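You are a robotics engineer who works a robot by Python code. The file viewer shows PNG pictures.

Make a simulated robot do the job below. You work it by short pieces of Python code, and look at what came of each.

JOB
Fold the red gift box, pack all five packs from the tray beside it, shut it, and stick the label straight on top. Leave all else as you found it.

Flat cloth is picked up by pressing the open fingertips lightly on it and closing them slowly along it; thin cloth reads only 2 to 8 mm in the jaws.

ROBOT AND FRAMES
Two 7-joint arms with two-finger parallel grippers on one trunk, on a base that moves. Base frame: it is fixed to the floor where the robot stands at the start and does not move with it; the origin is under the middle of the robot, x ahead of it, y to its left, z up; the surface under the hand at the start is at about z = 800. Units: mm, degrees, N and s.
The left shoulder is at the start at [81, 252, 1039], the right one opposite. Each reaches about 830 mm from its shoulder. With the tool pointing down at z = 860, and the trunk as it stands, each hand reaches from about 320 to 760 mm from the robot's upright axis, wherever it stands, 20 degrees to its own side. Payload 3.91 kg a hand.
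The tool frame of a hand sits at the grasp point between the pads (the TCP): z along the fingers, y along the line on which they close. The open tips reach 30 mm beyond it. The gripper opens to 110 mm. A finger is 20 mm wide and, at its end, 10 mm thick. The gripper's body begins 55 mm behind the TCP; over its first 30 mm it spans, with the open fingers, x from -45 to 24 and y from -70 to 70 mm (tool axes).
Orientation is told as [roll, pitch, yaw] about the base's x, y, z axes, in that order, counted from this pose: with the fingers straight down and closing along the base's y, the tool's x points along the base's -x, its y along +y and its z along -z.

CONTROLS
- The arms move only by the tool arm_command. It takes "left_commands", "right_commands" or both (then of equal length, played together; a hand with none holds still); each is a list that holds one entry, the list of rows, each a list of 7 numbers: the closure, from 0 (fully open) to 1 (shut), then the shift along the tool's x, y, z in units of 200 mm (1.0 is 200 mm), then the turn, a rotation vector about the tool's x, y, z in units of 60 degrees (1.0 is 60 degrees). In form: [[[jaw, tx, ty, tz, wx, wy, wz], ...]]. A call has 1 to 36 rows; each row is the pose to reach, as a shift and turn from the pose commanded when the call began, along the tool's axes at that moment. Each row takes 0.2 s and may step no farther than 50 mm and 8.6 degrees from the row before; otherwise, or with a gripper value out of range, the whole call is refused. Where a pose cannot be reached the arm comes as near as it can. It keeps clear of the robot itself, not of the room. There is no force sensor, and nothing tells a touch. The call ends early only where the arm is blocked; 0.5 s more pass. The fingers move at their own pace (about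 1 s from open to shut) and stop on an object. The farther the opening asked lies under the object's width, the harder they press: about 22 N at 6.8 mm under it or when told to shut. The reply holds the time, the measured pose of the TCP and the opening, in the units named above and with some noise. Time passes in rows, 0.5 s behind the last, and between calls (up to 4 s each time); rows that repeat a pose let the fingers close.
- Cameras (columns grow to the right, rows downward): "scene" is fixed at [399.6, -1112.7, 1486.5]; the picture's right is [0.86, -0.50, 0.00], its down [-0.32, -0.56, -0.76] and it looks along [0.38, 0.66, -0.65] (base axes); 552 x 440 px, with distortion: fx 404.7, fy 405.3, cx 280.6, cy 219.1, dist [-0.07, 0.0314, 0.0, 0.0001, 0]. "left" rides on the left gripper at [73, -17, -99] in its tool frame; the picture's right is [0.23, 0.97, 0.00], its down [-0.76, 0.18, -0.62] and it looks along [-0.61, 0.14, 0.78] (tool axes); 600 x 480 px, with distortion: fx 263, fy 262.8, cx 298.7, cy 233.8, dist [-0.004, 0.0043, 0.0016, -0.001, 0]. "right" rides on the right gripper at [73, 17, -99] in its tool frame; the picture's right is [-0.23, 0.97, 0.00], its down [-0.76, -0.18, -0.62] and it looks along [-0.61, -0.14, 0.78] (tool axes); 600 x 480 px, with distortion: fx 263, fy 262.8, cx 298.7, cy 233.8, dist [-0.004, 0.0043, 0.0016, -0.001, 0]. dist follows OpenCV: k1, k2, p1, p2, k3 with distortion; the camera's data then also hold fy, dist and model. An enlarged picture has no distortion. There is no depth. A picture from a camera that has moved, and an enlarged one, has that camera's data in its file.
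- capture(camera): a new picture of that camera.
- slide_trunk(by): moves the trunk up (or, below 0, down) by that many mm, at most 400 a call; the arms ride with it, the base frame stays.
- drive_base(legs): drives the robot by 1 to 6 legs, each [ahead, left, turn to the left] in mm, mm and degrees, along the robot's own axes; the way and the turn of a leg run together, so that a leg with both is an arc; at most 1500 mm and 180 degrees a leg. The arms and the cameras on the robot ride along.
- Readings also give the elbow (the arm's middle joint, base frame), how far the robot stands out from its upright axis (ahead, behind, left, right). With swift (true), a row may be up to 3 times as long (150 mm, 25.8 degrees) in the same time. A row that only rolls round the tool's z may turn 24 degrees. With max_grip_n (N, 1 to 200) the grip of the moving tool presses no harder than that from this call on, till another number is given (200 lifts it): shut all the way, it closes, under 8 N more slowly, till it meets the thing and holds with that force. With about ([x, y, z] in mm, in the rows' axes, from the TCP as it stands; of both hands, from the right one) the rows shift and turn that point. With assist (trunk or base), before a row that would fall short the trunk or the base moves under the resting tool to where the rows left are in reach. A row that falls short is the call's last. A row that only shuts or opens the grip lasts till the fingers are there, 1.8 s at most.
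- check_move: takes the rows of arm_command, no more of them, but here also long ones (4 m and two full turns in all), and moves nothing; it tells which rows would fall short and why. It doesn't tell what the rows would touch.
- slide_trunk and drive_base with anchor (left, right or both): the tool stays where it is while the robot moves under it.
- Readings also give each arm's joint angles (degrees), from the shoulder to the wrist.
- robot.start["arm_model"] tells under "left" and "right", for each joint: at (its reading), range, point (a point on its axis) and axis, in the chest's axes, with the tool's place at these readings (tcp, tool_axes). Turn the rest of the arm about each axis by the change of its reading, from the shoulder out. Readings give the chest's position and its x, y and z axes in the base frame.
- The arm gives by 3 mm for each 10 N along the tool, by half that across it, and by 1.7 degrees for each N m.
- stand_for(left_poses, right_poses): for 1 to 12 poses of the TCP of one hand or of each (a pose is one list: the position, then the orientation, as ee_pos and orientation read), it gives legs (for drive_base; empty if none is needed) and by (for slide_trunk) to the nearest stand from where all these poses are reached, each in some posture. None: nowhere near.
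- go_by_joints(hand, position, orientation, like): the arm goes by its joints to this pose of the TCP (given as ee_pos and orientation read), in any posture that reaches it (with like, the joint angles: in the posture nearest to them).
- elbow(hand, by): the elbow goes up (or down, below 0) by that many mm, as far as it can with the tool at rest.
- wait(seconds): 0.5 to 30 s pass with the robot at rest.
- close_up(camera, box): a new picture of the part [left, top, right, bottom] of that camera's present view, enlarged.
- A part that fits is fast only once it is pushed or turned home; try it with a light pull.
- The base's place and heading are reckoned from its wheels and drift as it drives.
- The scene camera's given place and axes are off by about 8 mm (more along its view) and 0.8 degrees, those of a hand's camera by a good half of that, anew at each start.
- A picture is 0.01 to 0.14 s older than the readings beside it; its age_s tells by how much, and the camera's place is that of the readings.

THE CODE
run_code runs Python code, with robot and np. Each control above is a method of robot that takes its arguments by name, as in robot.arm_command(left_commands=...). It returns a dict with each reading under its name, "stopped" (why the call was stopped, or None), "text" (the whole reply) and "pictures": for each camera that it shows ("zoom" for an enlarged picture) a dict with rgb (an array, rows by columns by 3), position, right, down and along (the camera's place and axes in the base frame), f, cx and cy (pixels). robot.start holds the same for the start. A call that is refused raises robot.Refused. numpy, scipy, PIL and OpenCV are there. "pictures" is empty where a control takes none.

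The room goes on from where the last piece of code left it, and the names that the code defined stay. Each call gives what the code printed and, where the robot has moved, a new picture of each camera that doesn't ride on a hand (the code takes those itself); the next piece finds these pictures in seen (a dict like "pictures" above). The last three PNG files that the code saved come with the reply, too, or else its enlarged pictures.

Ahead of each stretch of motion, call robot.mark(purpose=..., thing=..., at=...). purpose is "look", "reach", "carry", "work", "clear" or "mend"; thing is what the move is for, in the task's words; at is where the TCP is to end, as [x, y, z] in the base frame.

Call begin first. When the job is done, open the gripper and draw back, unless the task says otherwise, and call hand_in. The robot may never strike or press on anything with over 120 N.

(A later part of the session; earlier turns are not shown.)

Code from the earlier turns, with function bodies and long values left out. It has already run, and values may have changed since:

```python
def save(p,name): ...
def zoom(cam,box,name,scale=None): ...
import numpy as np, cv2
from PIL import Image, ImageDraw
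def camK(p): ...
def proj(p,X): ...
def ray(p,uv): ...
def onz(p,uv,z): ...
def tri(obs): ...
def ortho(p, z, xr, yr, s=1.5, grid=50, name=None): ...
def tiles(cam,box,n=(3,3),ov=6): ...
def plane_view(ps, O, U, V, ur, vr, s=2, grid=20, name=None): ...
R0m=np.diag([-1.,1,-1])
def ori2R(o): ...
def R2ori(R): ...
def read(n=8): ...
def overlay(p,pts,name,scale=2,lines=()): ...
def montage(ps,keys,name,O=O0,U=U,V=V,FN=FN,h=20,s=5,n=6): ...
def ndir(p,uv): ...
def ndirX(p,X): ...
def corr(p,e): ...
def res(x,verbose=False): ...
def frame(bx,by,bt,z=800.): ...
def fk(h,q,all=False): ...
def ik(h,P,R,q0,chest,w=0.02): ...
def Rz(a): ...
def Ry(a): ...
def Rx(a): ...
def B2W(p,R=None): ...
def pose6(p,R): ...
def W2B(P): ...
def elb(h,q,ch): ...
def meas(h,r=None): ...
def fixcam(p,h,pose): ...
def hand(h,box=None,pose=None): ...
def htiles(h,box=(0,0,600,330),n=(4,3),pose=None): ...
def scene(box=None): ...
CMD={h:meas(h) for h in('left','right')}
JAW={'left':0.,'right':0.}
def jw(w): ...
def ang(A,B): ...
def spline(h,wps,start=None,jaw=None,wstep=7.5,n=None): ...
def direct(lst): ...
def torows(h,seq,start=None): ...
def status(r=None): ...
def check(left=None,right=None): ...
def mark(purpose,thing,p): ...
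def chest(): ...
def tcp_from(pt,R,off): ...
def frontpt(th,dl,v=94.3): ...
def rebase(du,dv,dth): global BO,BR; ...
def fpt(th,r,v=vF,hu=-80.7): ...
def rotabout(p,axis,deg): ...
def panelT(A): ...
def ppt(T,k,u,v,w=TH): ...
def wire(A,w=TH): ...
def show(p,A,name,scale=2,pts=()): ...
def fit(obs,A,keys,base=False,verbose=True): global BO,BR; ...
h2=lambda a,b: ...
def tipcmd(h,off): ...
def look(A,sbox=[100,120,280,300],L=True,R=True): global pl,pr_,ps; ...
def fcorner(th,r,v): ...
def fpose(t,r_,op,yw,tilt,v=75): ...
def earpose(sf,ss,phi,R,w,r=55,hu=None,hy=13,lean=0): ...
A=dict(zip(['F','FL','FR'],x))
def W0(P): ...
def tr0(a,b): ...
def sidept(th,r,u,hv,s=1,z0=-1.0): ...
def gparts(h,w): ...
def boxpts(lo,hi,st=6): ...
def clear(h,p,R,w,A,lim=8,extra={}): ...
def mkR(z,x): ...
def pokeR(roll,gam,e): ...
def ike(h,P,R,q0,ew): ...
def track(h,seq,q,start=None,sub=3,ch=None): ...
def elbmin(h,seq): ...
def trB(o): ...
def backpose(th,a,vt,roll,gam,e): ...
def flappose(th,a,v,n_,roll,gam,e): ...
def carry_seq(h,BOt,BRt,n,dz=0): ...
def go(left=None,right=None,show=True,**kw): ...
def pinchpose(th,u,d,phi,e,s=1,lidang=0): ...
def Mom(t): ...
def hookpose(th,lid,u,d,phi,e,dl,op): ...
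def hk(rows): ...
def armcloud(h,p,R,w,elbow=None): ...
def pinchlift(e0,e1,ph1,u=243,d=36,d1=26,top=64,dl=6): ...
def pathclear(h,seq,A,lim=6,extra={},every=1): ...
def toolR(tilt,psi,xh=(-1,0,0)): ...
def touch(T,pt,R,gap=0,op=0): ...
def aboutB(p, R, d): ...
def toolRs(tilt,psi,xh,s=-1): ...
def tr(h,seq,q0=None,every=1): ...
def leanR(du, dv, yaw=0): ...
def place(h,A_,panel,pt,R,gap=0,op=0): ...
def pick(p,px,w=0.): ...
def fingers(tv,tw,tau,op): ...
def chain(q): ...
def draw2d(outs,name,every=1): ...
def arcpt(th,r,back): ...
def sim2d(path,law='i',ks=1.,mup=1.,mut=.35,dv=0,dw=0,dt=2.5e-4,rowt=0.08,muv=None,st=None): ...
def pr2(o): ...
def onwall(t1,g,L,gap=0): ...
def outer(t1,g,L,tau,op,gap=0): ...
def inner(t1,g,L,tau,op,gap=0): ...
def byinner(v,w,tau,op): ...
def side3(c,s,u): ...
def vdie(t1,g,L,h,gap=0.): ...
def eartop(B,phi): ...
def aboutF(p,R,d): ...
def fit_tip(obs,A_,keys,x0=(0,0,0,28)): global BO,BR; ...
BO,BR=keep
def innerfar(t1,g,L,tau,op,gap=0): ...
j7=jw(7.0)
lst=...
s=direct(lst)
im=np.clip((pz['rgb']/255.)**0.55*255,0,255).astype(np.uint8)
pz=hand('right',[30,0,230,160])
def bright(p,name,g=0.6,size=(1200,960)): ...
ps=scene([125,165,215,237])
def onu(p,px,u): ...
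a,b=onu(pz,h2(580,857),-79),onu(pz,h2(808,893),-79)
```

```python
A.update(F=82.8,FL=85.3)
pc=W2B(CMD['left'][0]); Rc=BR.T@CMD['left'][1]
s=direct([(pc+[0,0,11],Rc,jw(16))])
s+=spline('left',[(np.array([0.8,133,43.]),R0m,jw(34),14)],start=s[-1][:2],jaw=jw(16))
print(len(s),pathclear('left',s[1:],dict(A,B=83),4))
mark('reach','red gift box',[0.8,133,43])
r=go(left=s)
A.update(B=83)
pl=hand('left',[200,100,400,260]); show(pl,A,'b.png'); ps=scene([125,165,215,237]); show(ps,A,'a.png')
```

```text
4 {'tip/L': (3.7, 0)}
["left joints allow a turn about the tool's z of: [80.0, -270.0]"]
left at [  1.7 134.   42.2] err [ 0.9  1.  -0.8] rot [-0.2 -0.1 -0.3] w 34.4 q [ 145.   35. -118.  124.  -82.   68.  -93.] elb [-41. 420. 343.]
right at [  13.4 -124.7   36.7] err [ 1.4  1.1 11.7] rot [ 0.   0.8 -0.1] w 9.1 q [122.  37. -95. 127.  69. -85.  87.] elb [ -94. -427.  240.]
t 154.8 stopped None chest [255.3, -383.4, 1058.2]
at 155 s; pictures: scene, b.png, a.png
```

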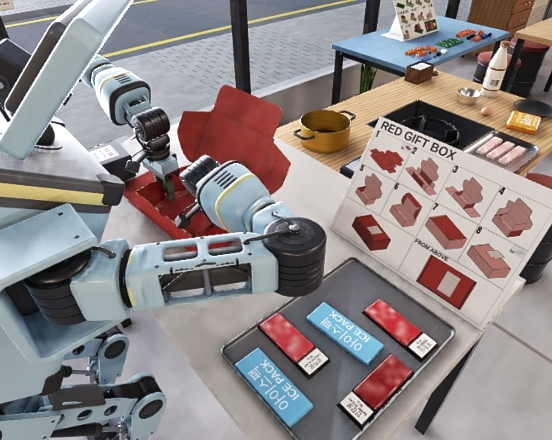

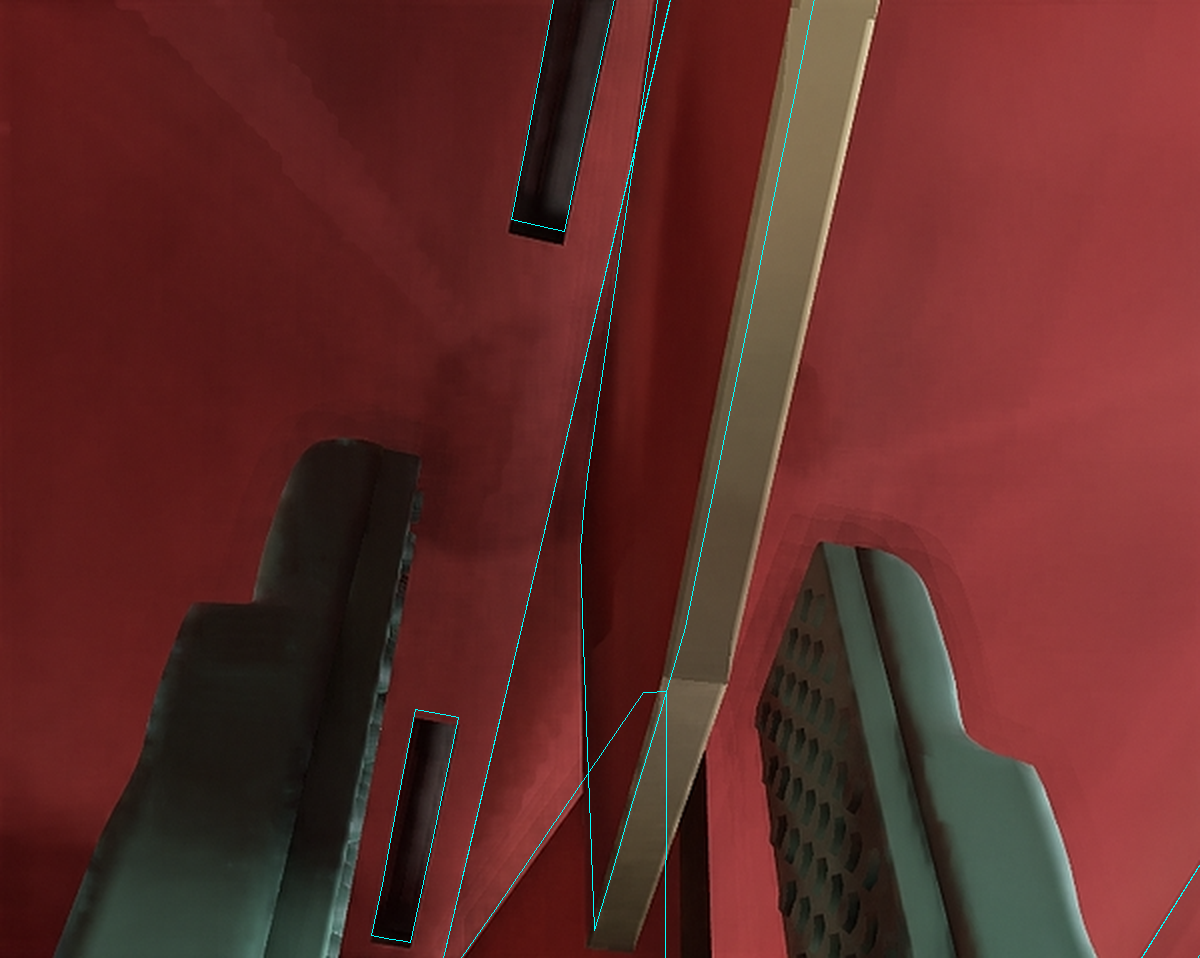

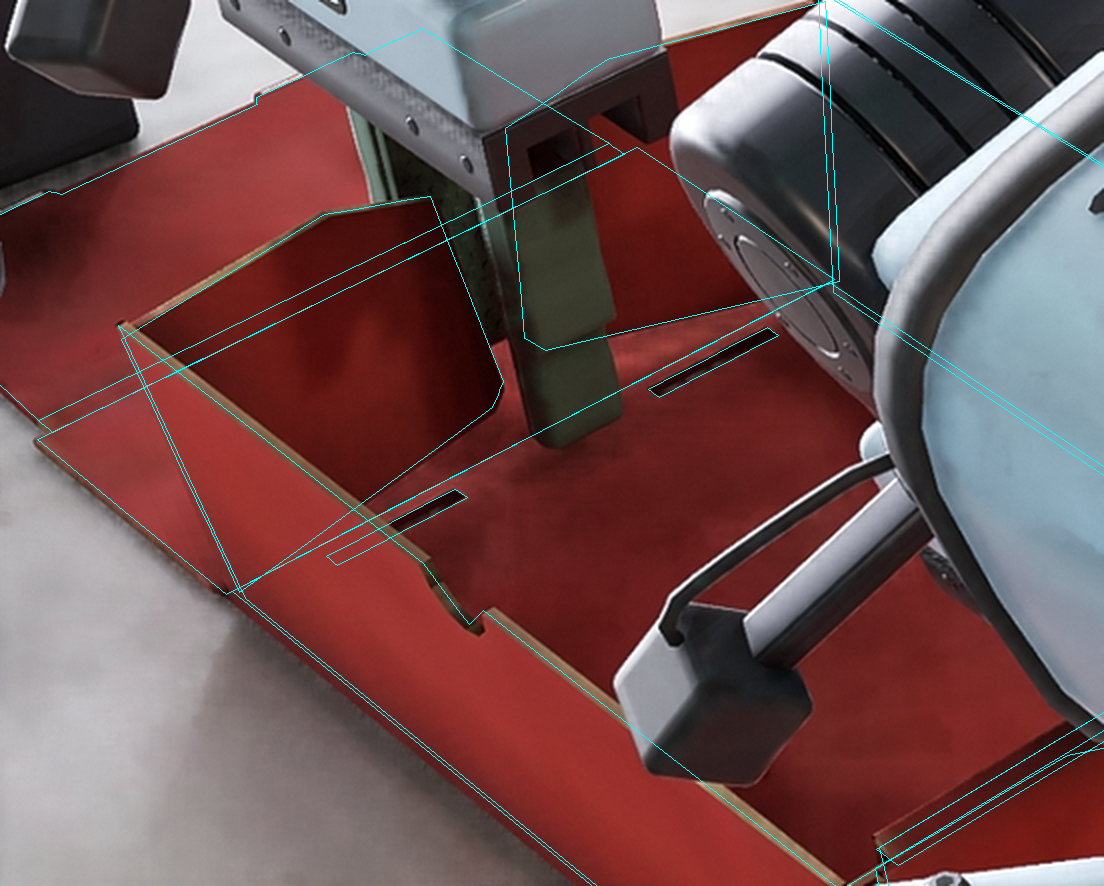

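```python
s=direct([([0.3,131,43],R0m,jw(16)),([0.3,128.5,43],R0m,1.),([0.3,128.5,43],R0m,1.),([0.3,127.5,37],R0m,1.),([0.3,127,31],R0m,1.),([0.3,127,28],R0m,1.)])
mark('work','red gift box',[0.3,127,33])
r=go(left=s)
A.update(F=89,B=89,FL=88,BL=88)
pz=hand('right',[30,0,230,160]); bright(pz,'c.png')
ps=scene([125,165,235,253]); show(ps,A,'a.png')
pz2=hand('right',[200,0,400,160]); bright(pz2,'b.png')
```

```text
["left joints allow a turn about the tool's z of: [80.0, -270.0]"]
left at [  1.3 126.4  33.5] err [ 1.  -0.6  5.5] rot [-0.1 -0.1 -0.3] w 3.3 q [ 145.   33. -119.  123.  -83.   67.  -92.] elb [-33. 408. 343.]
right at [  13.3 -124.8   36.2] err [ 1.3  1.  11.2] rot [ 0.1  1.  -0.2] w 9.2 q [122.  37. -95. 127.  69. -85.  87.] elb [ -96. -428.  242.]
t 156.4 stopped None chest [254.7, -383.8, 1058.6]
at 156 s; pictures: scene, c.png, a.png, b.png
```

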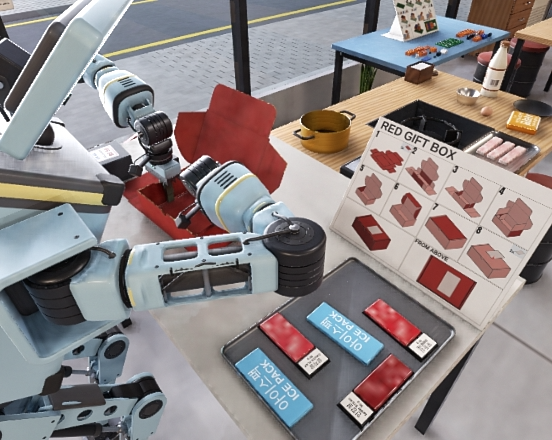

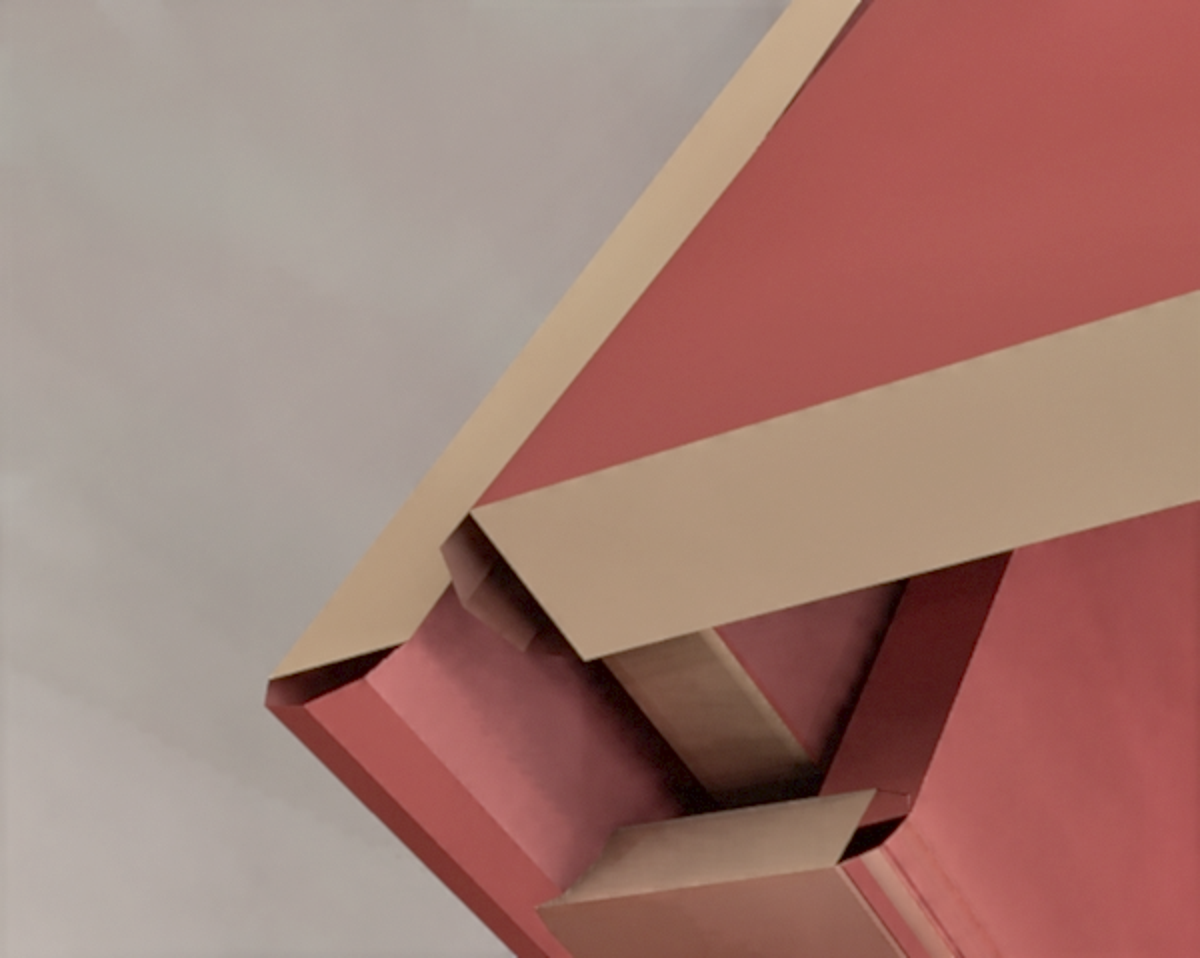

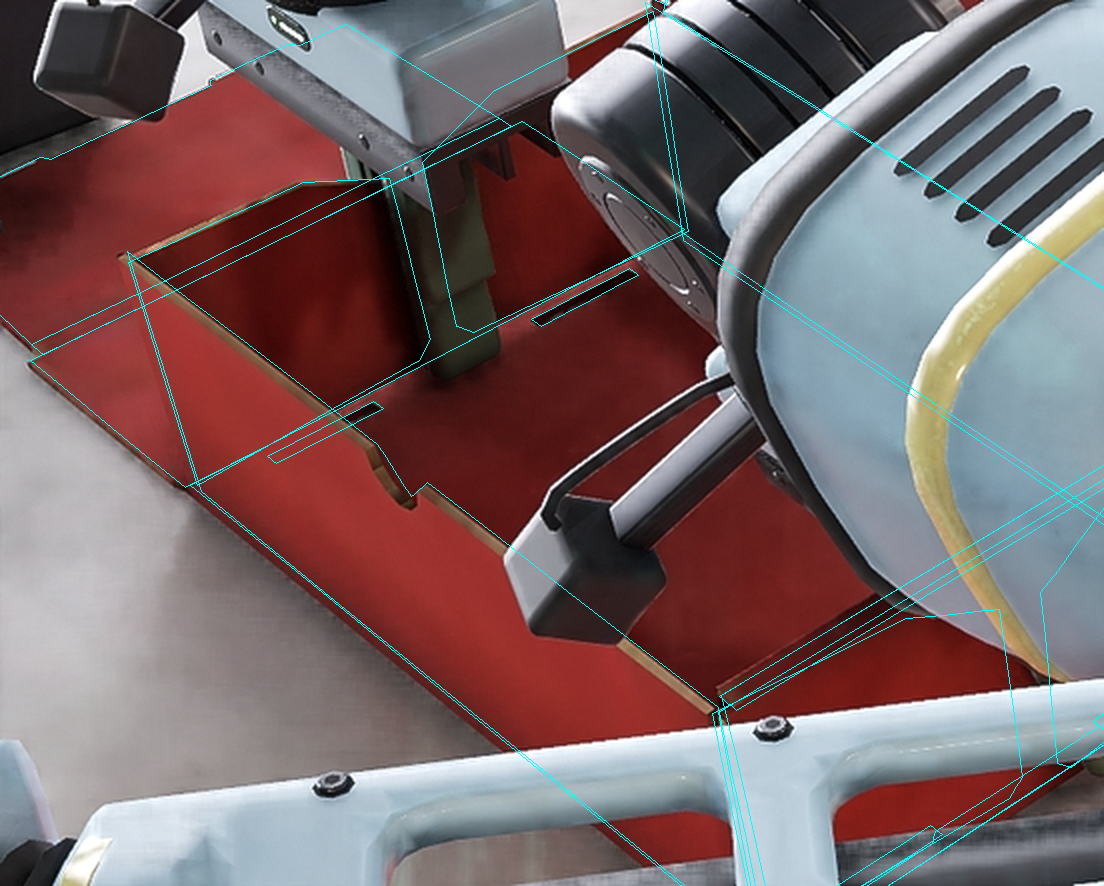

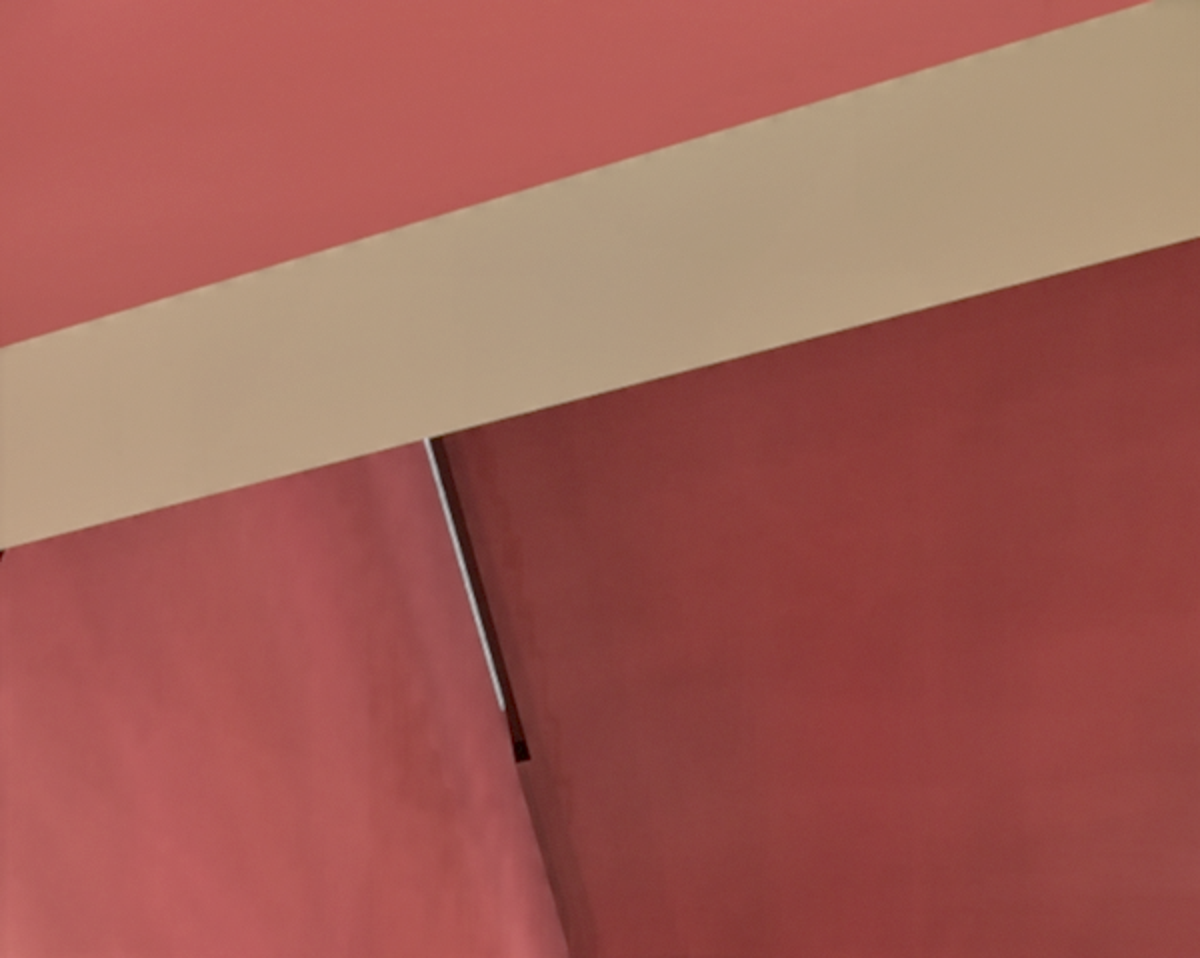

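```python
print(A)
status()
```

```text
{'F': 89, 'FL': 88, 'FR': np.float64(85.87180617988939), 'fL': np.float64(34.8461311434035), 'B': 89, 'lid': np.float64(-23.580412749057935), 'fR': 0, 'BL': 88, 'BR': 84, 'R': 90, 'iR': 180}
left at [  1.3 126.4  33.5] err [ 1.  -0.6  5.5] rot [-0.1 -0.1 -0.3] w 3.3 q [ 145.   33. -119.  123.  -83.   67.  -92.] elb [-33. 408. 343.]
right at [  13.3 -124.8   36.2] err [ 1.3  1.  11.2] rot [ 0.1  1.  -0.2] w 9.2 q [122.  37. -95. 127.  69. -85.  87.] elb [ -96. -428.  242.]
t 156.4 stopped None chest [254.7, -383.8, 1058.6]
at 156 s; pictures: none, as the robot has not moved
```

```python
look(A,[150,130,300,280])
a_=onu(pz,h2(537,907),-79); b_=onu(pz,h2(837,865),-79); print(a_,b_, np.degrees(np.arctan2(b_[2]-a_[2],abs(b_[1]-a_[1]))))
for nm in ['crankR','sl_','up_','swap','p2','p3','p4']:
    print(nm, np.round(np.array(globals()[nm],float),1).tolist())
```

```text
[ -79.   -128.05   83.85] [ -79.   -121.86   84.89] 9.525901738618975
crankR [[300.0, -1.2, 1.8, 92.0], [294.5, -1.2, 1.8, 92.0], [290.0, -1.2, 1.8, 92.0], [290.0, -1.0, 1.7, 92.0], [290.0, 2.6, -0.7, 92.0], [288.9, 10.9, 1.0, 92.0], [285.5, 23.8, 6.0, 92.0], [279.6, 36.9, 13.0, 92.0], [270.5, 48.1, 21.0, 92.0]]
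sl_ [[263.0, 58.0, 28.0, 92.0], [252.0, 56.0, 34.0, 92.0], [241.0, 51.0, 39.0, 92.0], [229.0, 46.0, 43.0, 92.0]]
up_ [[225.6, 58.3, 44.0, 92.0], [211.6, 77.3, 45.0, 92.0], [191.5, 95.2, 45.0, 92.0], [165.8, 108.6, 45.0, 92.0], [139.3, 114.9, 44.0, 92.0], [114.8, 114.4, 42.0, 92.0], [98.1, 110.3, 40.0, 92.0], [89.3, 106.2, 39.0, 92.0]]
swap [[89.3, 106.2, 38.5, 74.0], [89.3, 106.2, 38.0, 55.0], [89.3, 106.2, 37.0, 36.0], [89.3, 106.2, 35.0, 17.0], [92.6, 107.2, 27.5, 14.0], [91.1, 104.8, 20.0, 14.0], [106.1, 100.1, 15.0, 30.0], [122.3, 95.6, 14.0, 47.0], [138.4, 90.7, 14.0, 64.0], [151.3, 82.2, 15.0, 79.0], [147.1, 73.9, 14.2, 76.8], [137.1, 66.8, 12.8, 66.6], [132.2, 59.7, 11.6, 60.9]]
p2 [[281.1, 81.8, 24.0, 82.0], [257.3, 92.3, 23.0, 82.0], [232.2, 98.7, 21.0, 82.0], [207.4, 99.6, 19.0, 82.0], [188.5, 96.3, 17.0, 82.0], [174.0, 88.1, 16.0, 82.0], [151.6, 71.8, 21.2, 70.9]]
p3 [[138.7, 67.2, 17.1, 61.6], [132.8, 59.6, 14.0, 56.7], [131.0, 51.6, 10.6, 53.0], [130.3, 43.7, 7.4, 48.0]]
p4 [[130.2, 37.0, 4.5, 38.0], [130.0, 31.0, 2.5, 29.0], [129.8, 27.0, 1.0, 20.0], [129.7, 25.0, 0.0, 12.0]]
at 156 s; pictures: a.png, b.png, c.png
```

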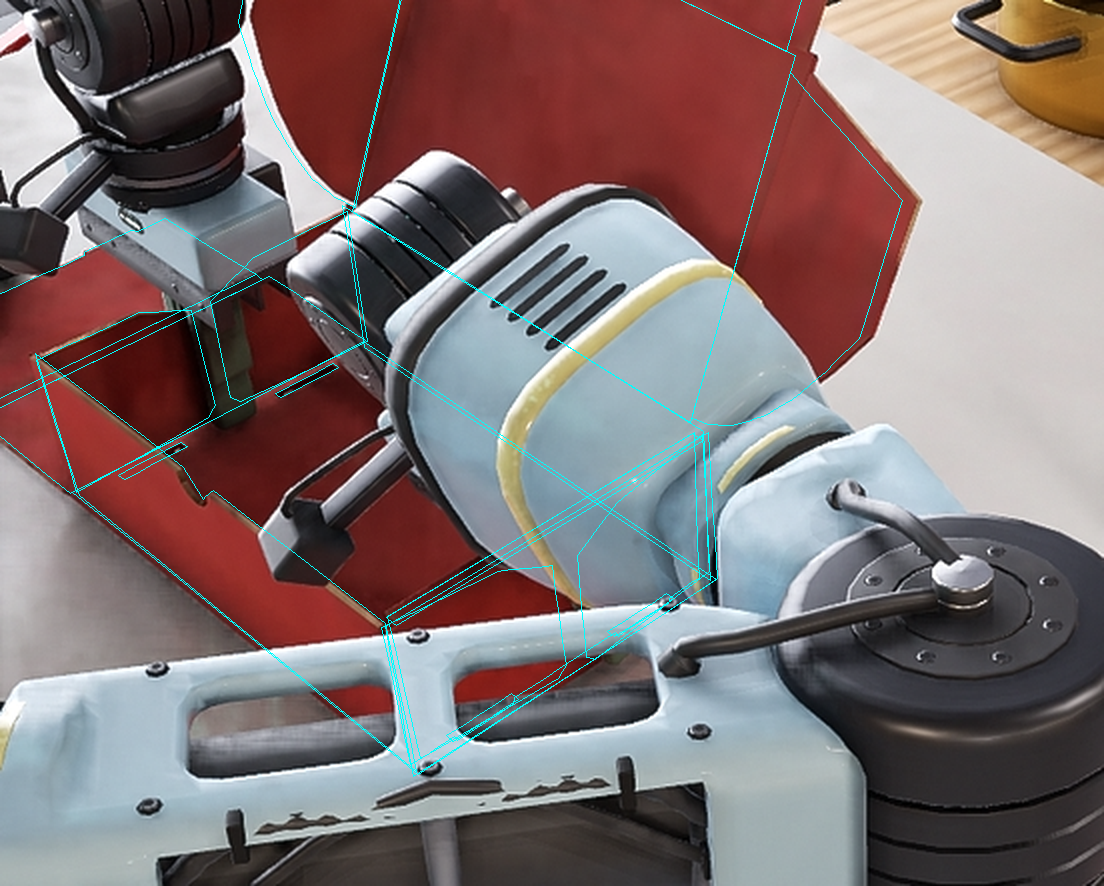

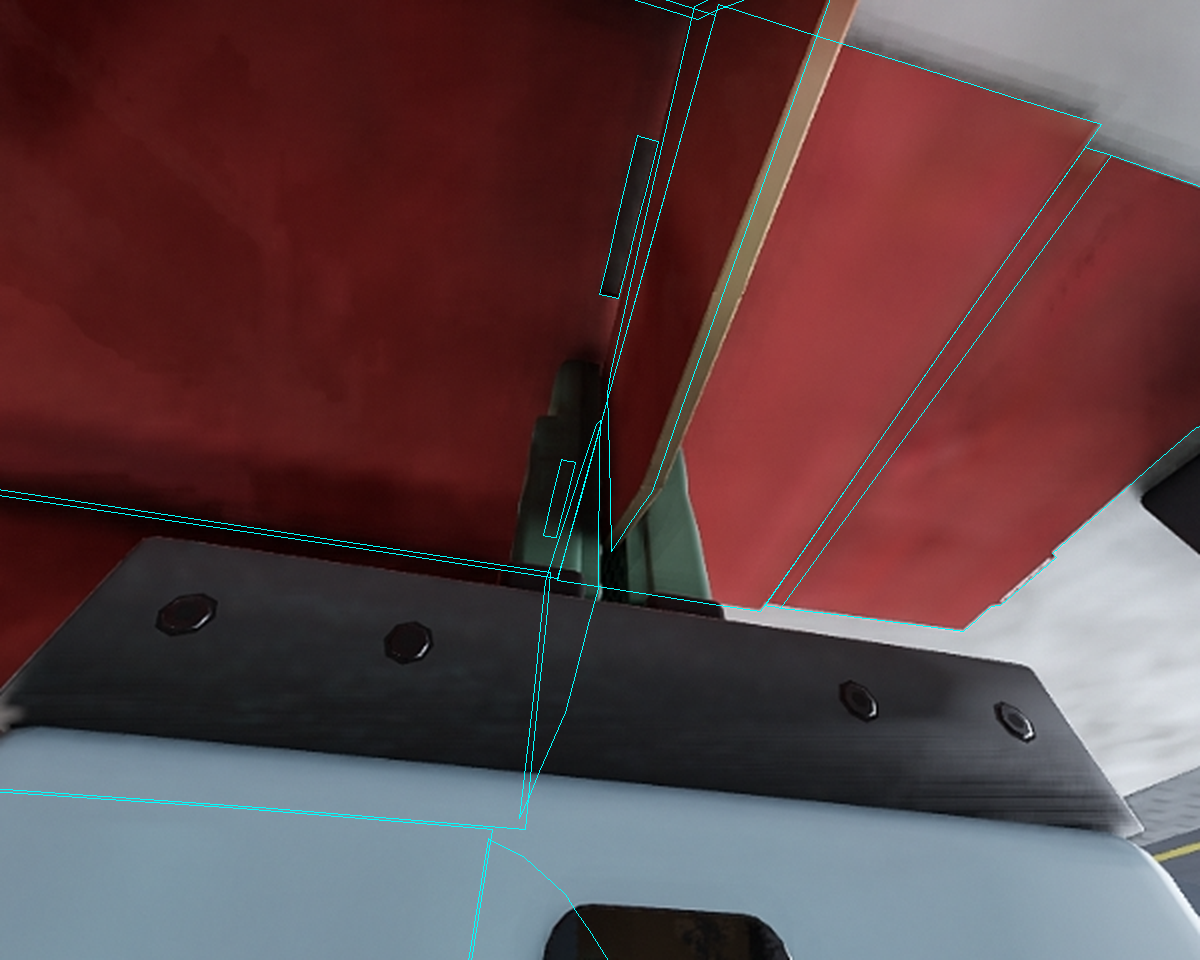

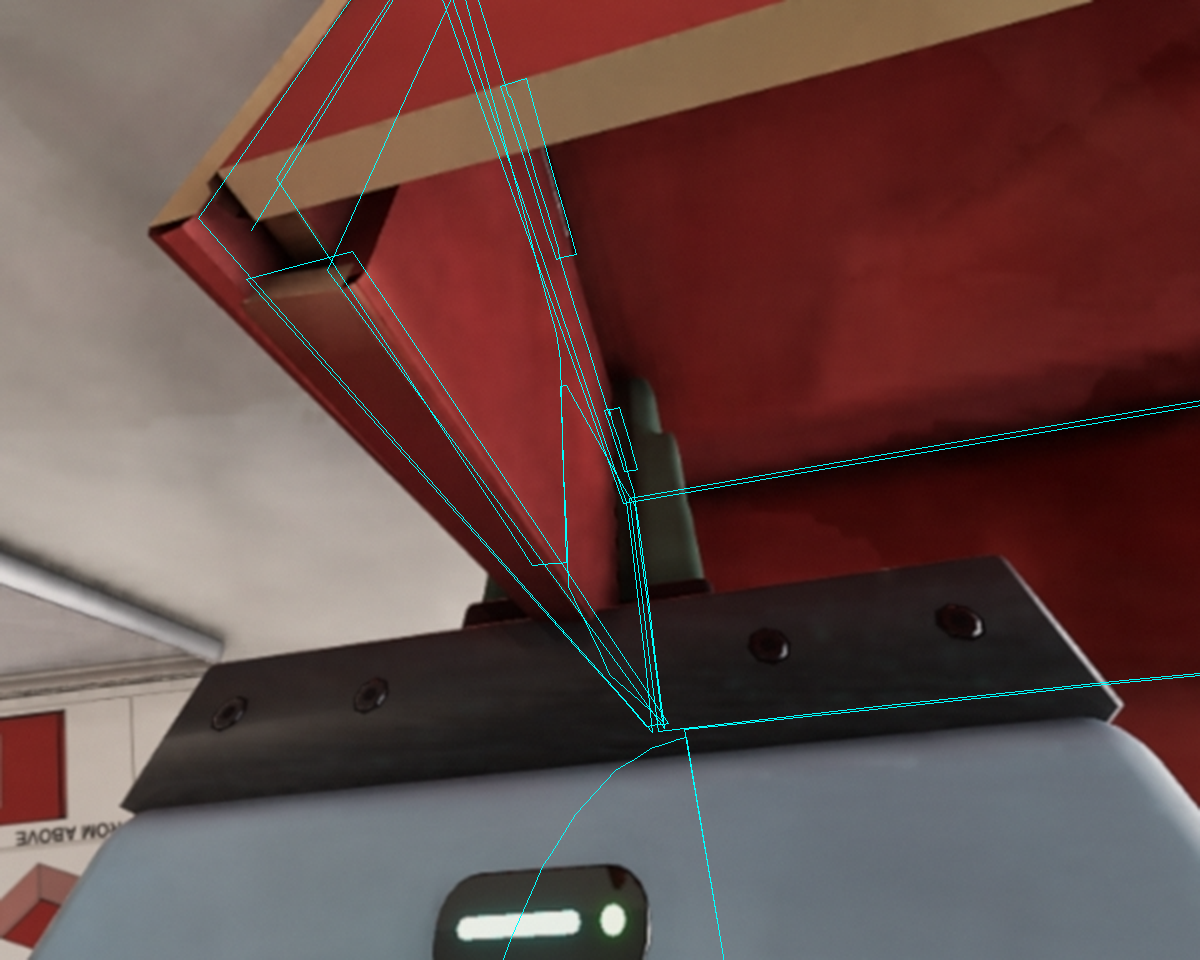

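```python
pz=hand('right',[230,50,340,160]); bright(pz,'a.png',0.55)
pz2=hand('right',[260,150,370,260]); bright(pz2,'b.png',0.5)
```

```text
at 156 s; pictures: a.png, b.png
```

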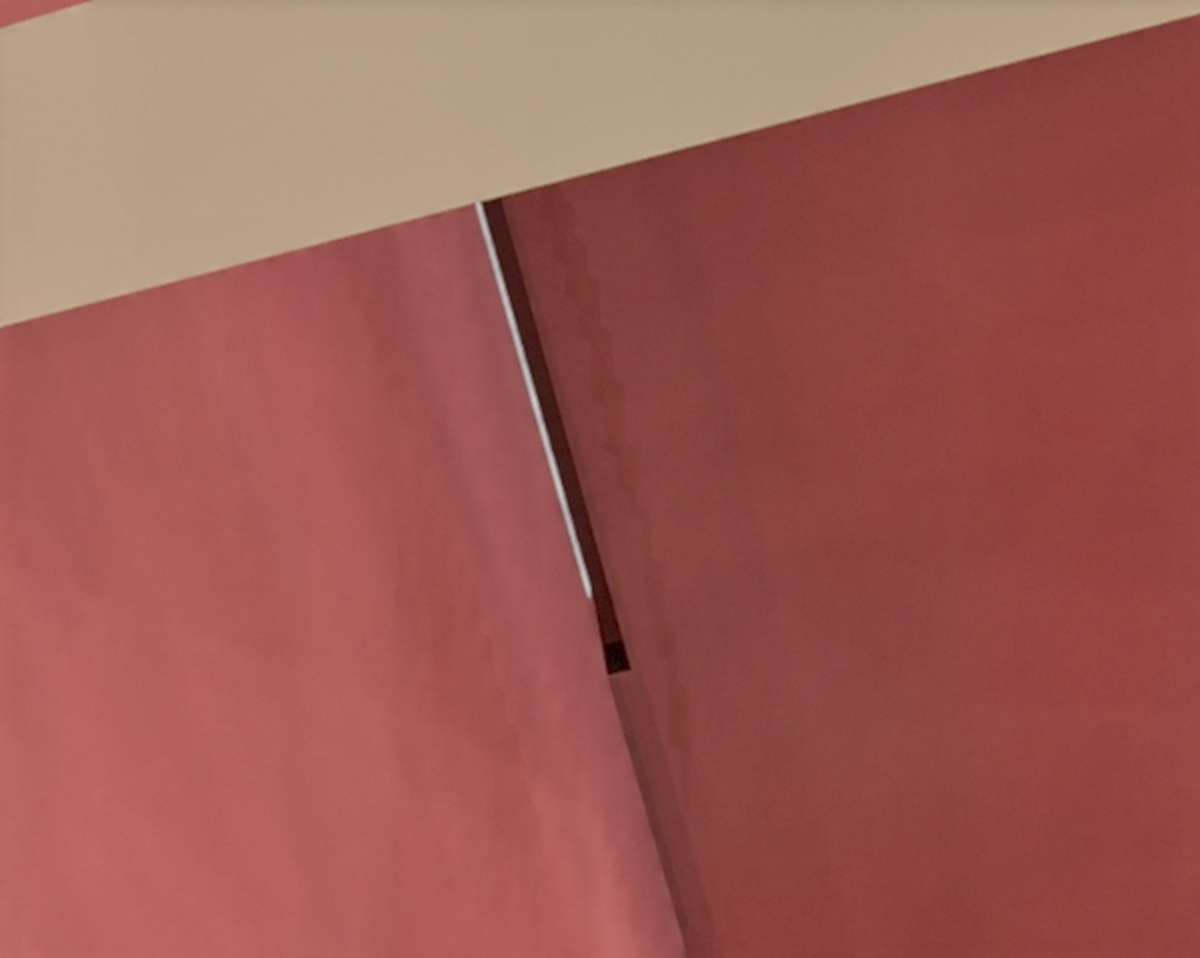

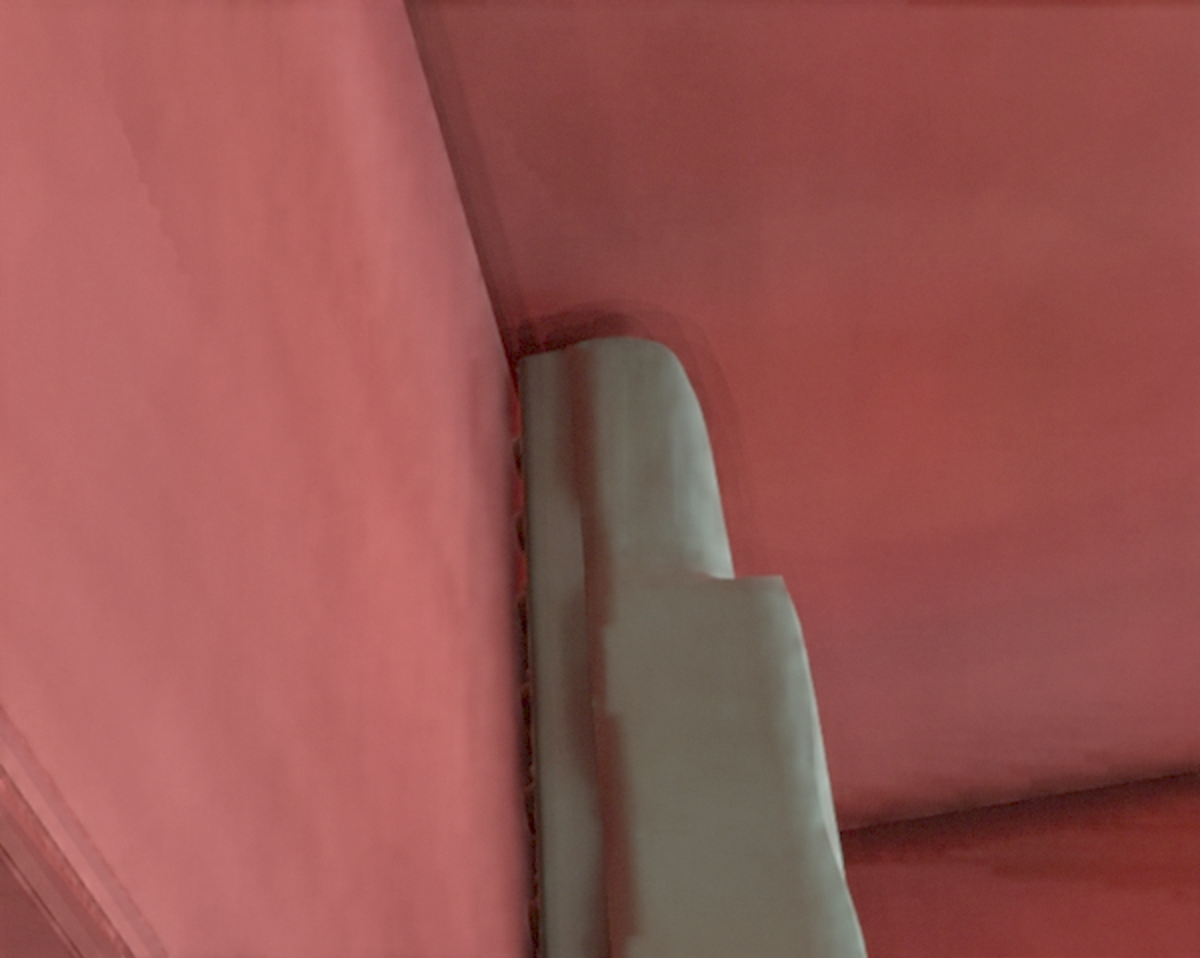

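```python
Pb,Rb=BR.T@(CMD['right'][0]-BO),BR.T@CMD['right'][1]
print(Pb.round(1),Rb.round(2), JAW)
Rv=Ry(18)@Rb; print(Rv.round(3))
Rh=Rx(-2.5)@Rv
print('tips',[(np.array([17,-81,33])+Rh@np.array([0,s*55,30])).round(1) for s in(1,-1)])
seq=spline('right',[((13,-125.5,38),Ry(-10)@Rv,jw(45),10),((15,-115,38),Ry(-3)@Rv,jw(85),12),((17,-90,38),Rh,jw(100),14),((17,-82,34),Rh,jw(100),8),((17,-82,23),Rh,jw(100),6)])
for P,R,j in seq: print(W2B(P).round(1),round(110*(1-j)))
check(right=seq); elbmin('right',seq)
```

```text
[  12.  -125.8   25. ] [[-0.95 -0.    0.31]
 [ 0.    1.   -0.  ]
 [-0.31  0.   -0.95]] {'left': 1.0, 'right': 0.9363636363636364}
[[-1. -0.  0.]
 [ 0.  1. -0.]
 [ 0.  0. -1.]]
tips [array([ 17. , -27.4,   0.6]), array([  17. , -137.3,    5.4])]
[  12.8 -125.8   36.3] 33
[  13.4 -123.4   38. ] 59
[  15.  -114.9   38. ] 85
[  16.4 -101.5   38. ] 93
[ 17.  -89.   37.9] 100
[ 17.  -82.   34.3] 100
[ 17.  -82.   29.4] 100
[ 17. -82.  23.] 100
every row is in reach
elbow min w 236.0 end [ -63. -371.  236.] q min [121.  26. -94. 110.  75. -90.  79.] max [123.  37. -93. 124.  88. -85.  84.]
at 156 s; pictures: scene
```

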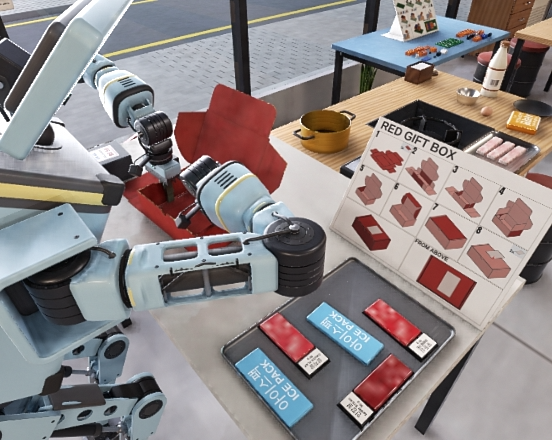

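```python
Rh=Rx(-2)@Rv
seq=spline('right',[((13,-125.5,38),Ry(-12)@Rv,jw(45),10),((14,-120,38),Ry(-5)@Rv,jw(85),12),((17,-94,38),Rh,jw(100),12),((17,-83,34),Rh,jw(100),8),((17,-83,23),Rh,jw(100),6)])
mark('work','red gift box: hold it down by its right wall',(17,-83,32))
go(right=seq)
look(A,[110,130,280,290])
```

```text
["right joints allow a turn about the tool's z of: [90.0, -250.0]"]
left at [  2.2 125.6  32.8] err [ 1.9 -1.4  4.8] rot [-0.  -0.2 -0.1] w 2.8 q [ 145.   33. -119.  123.  -84.   66.  -92.] elb [-33. 408. 343.]
right at [ 18.7 -86.   33.6] err [ 1.7 -3.  10.6] rot [ 1.7 -0.7  0.4] w 100.6 q [121.  27. -92. 111.  87. -88.  79.] elb [ -65. -382.  238.]
t 159.2 stopped None chest [255.3, -387.2, 1058.2]
at 159 s; pictures: scene, a.png, b.png, c.png
```

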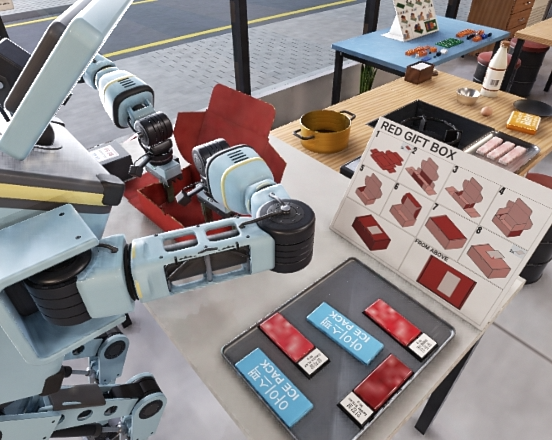

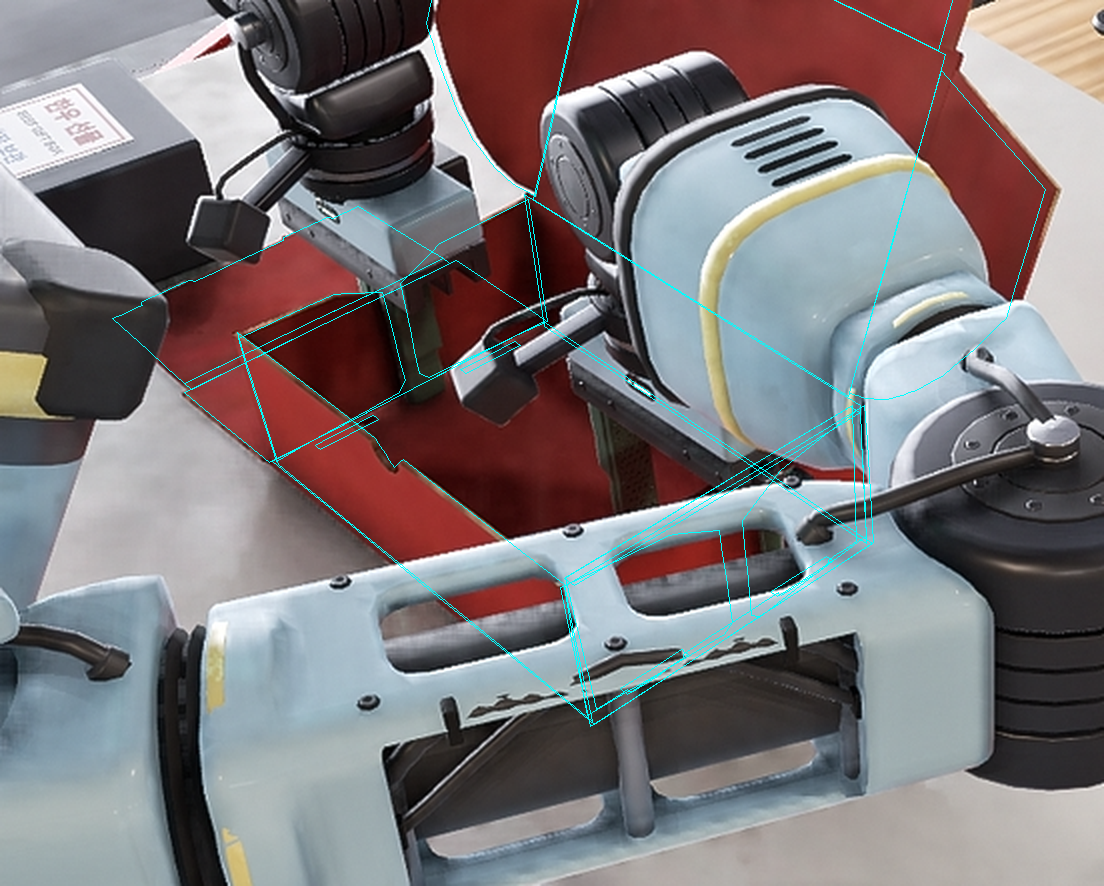

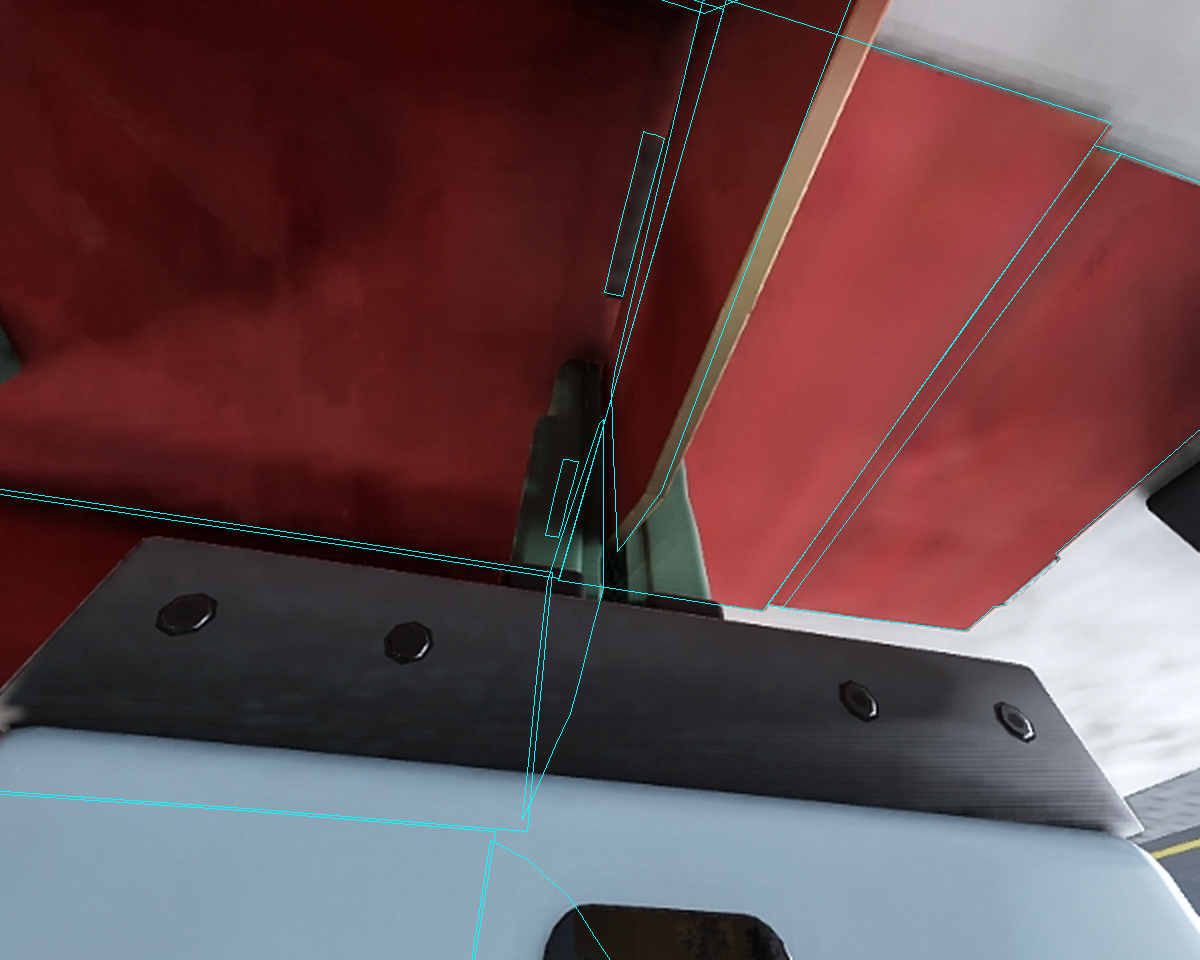

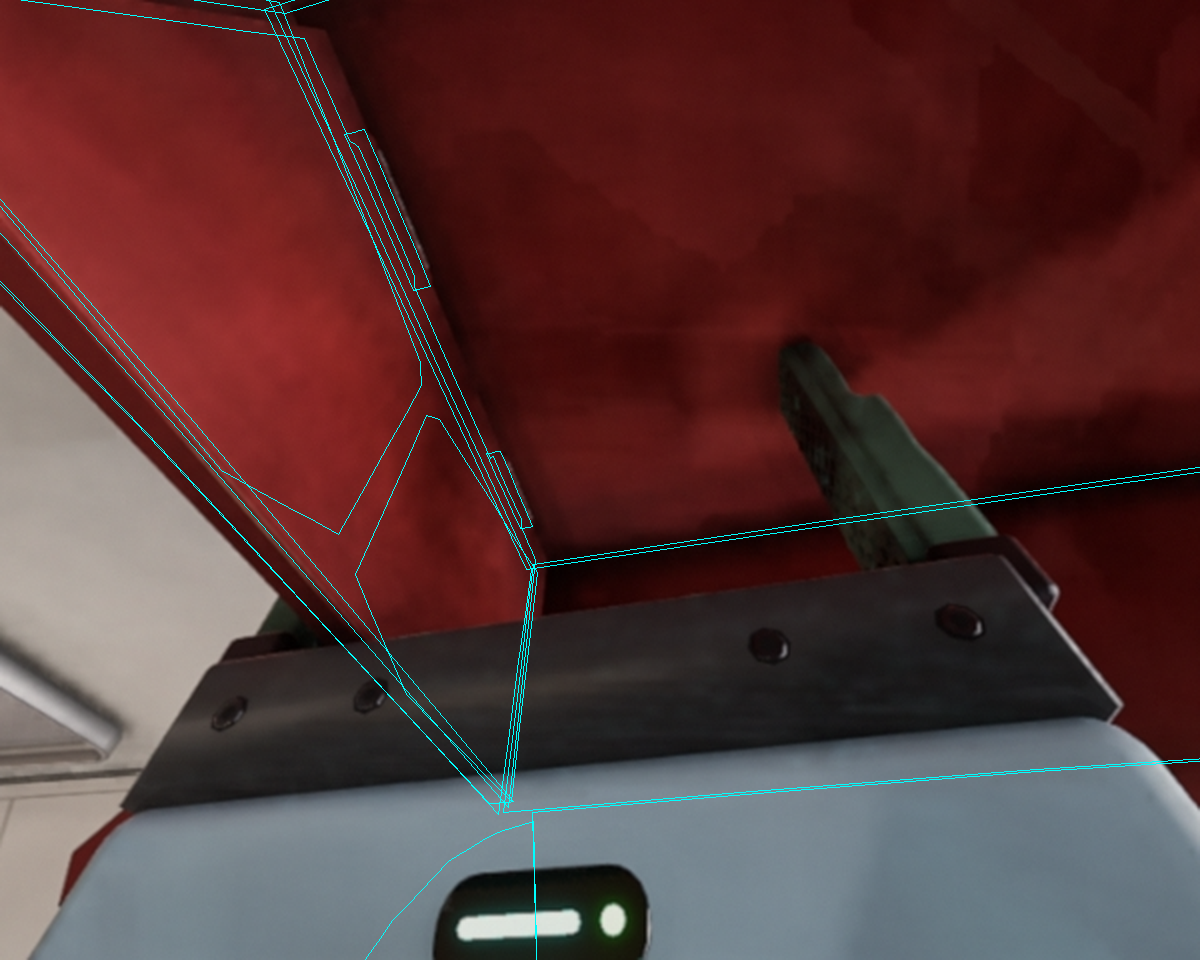

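```python
pz=hand('right',[140,50,250,160]); bright(pz,'a.png',0.5)
pz2=hand('right',[205,200,305,300]); bright(pz2,'b.png',0.5)
pz3=hand('right',[90,0,200,100]); bright(pz3,'c.png',0.5)
```

```text
at 159 s; pictures: a.png, b.png, c.png
```

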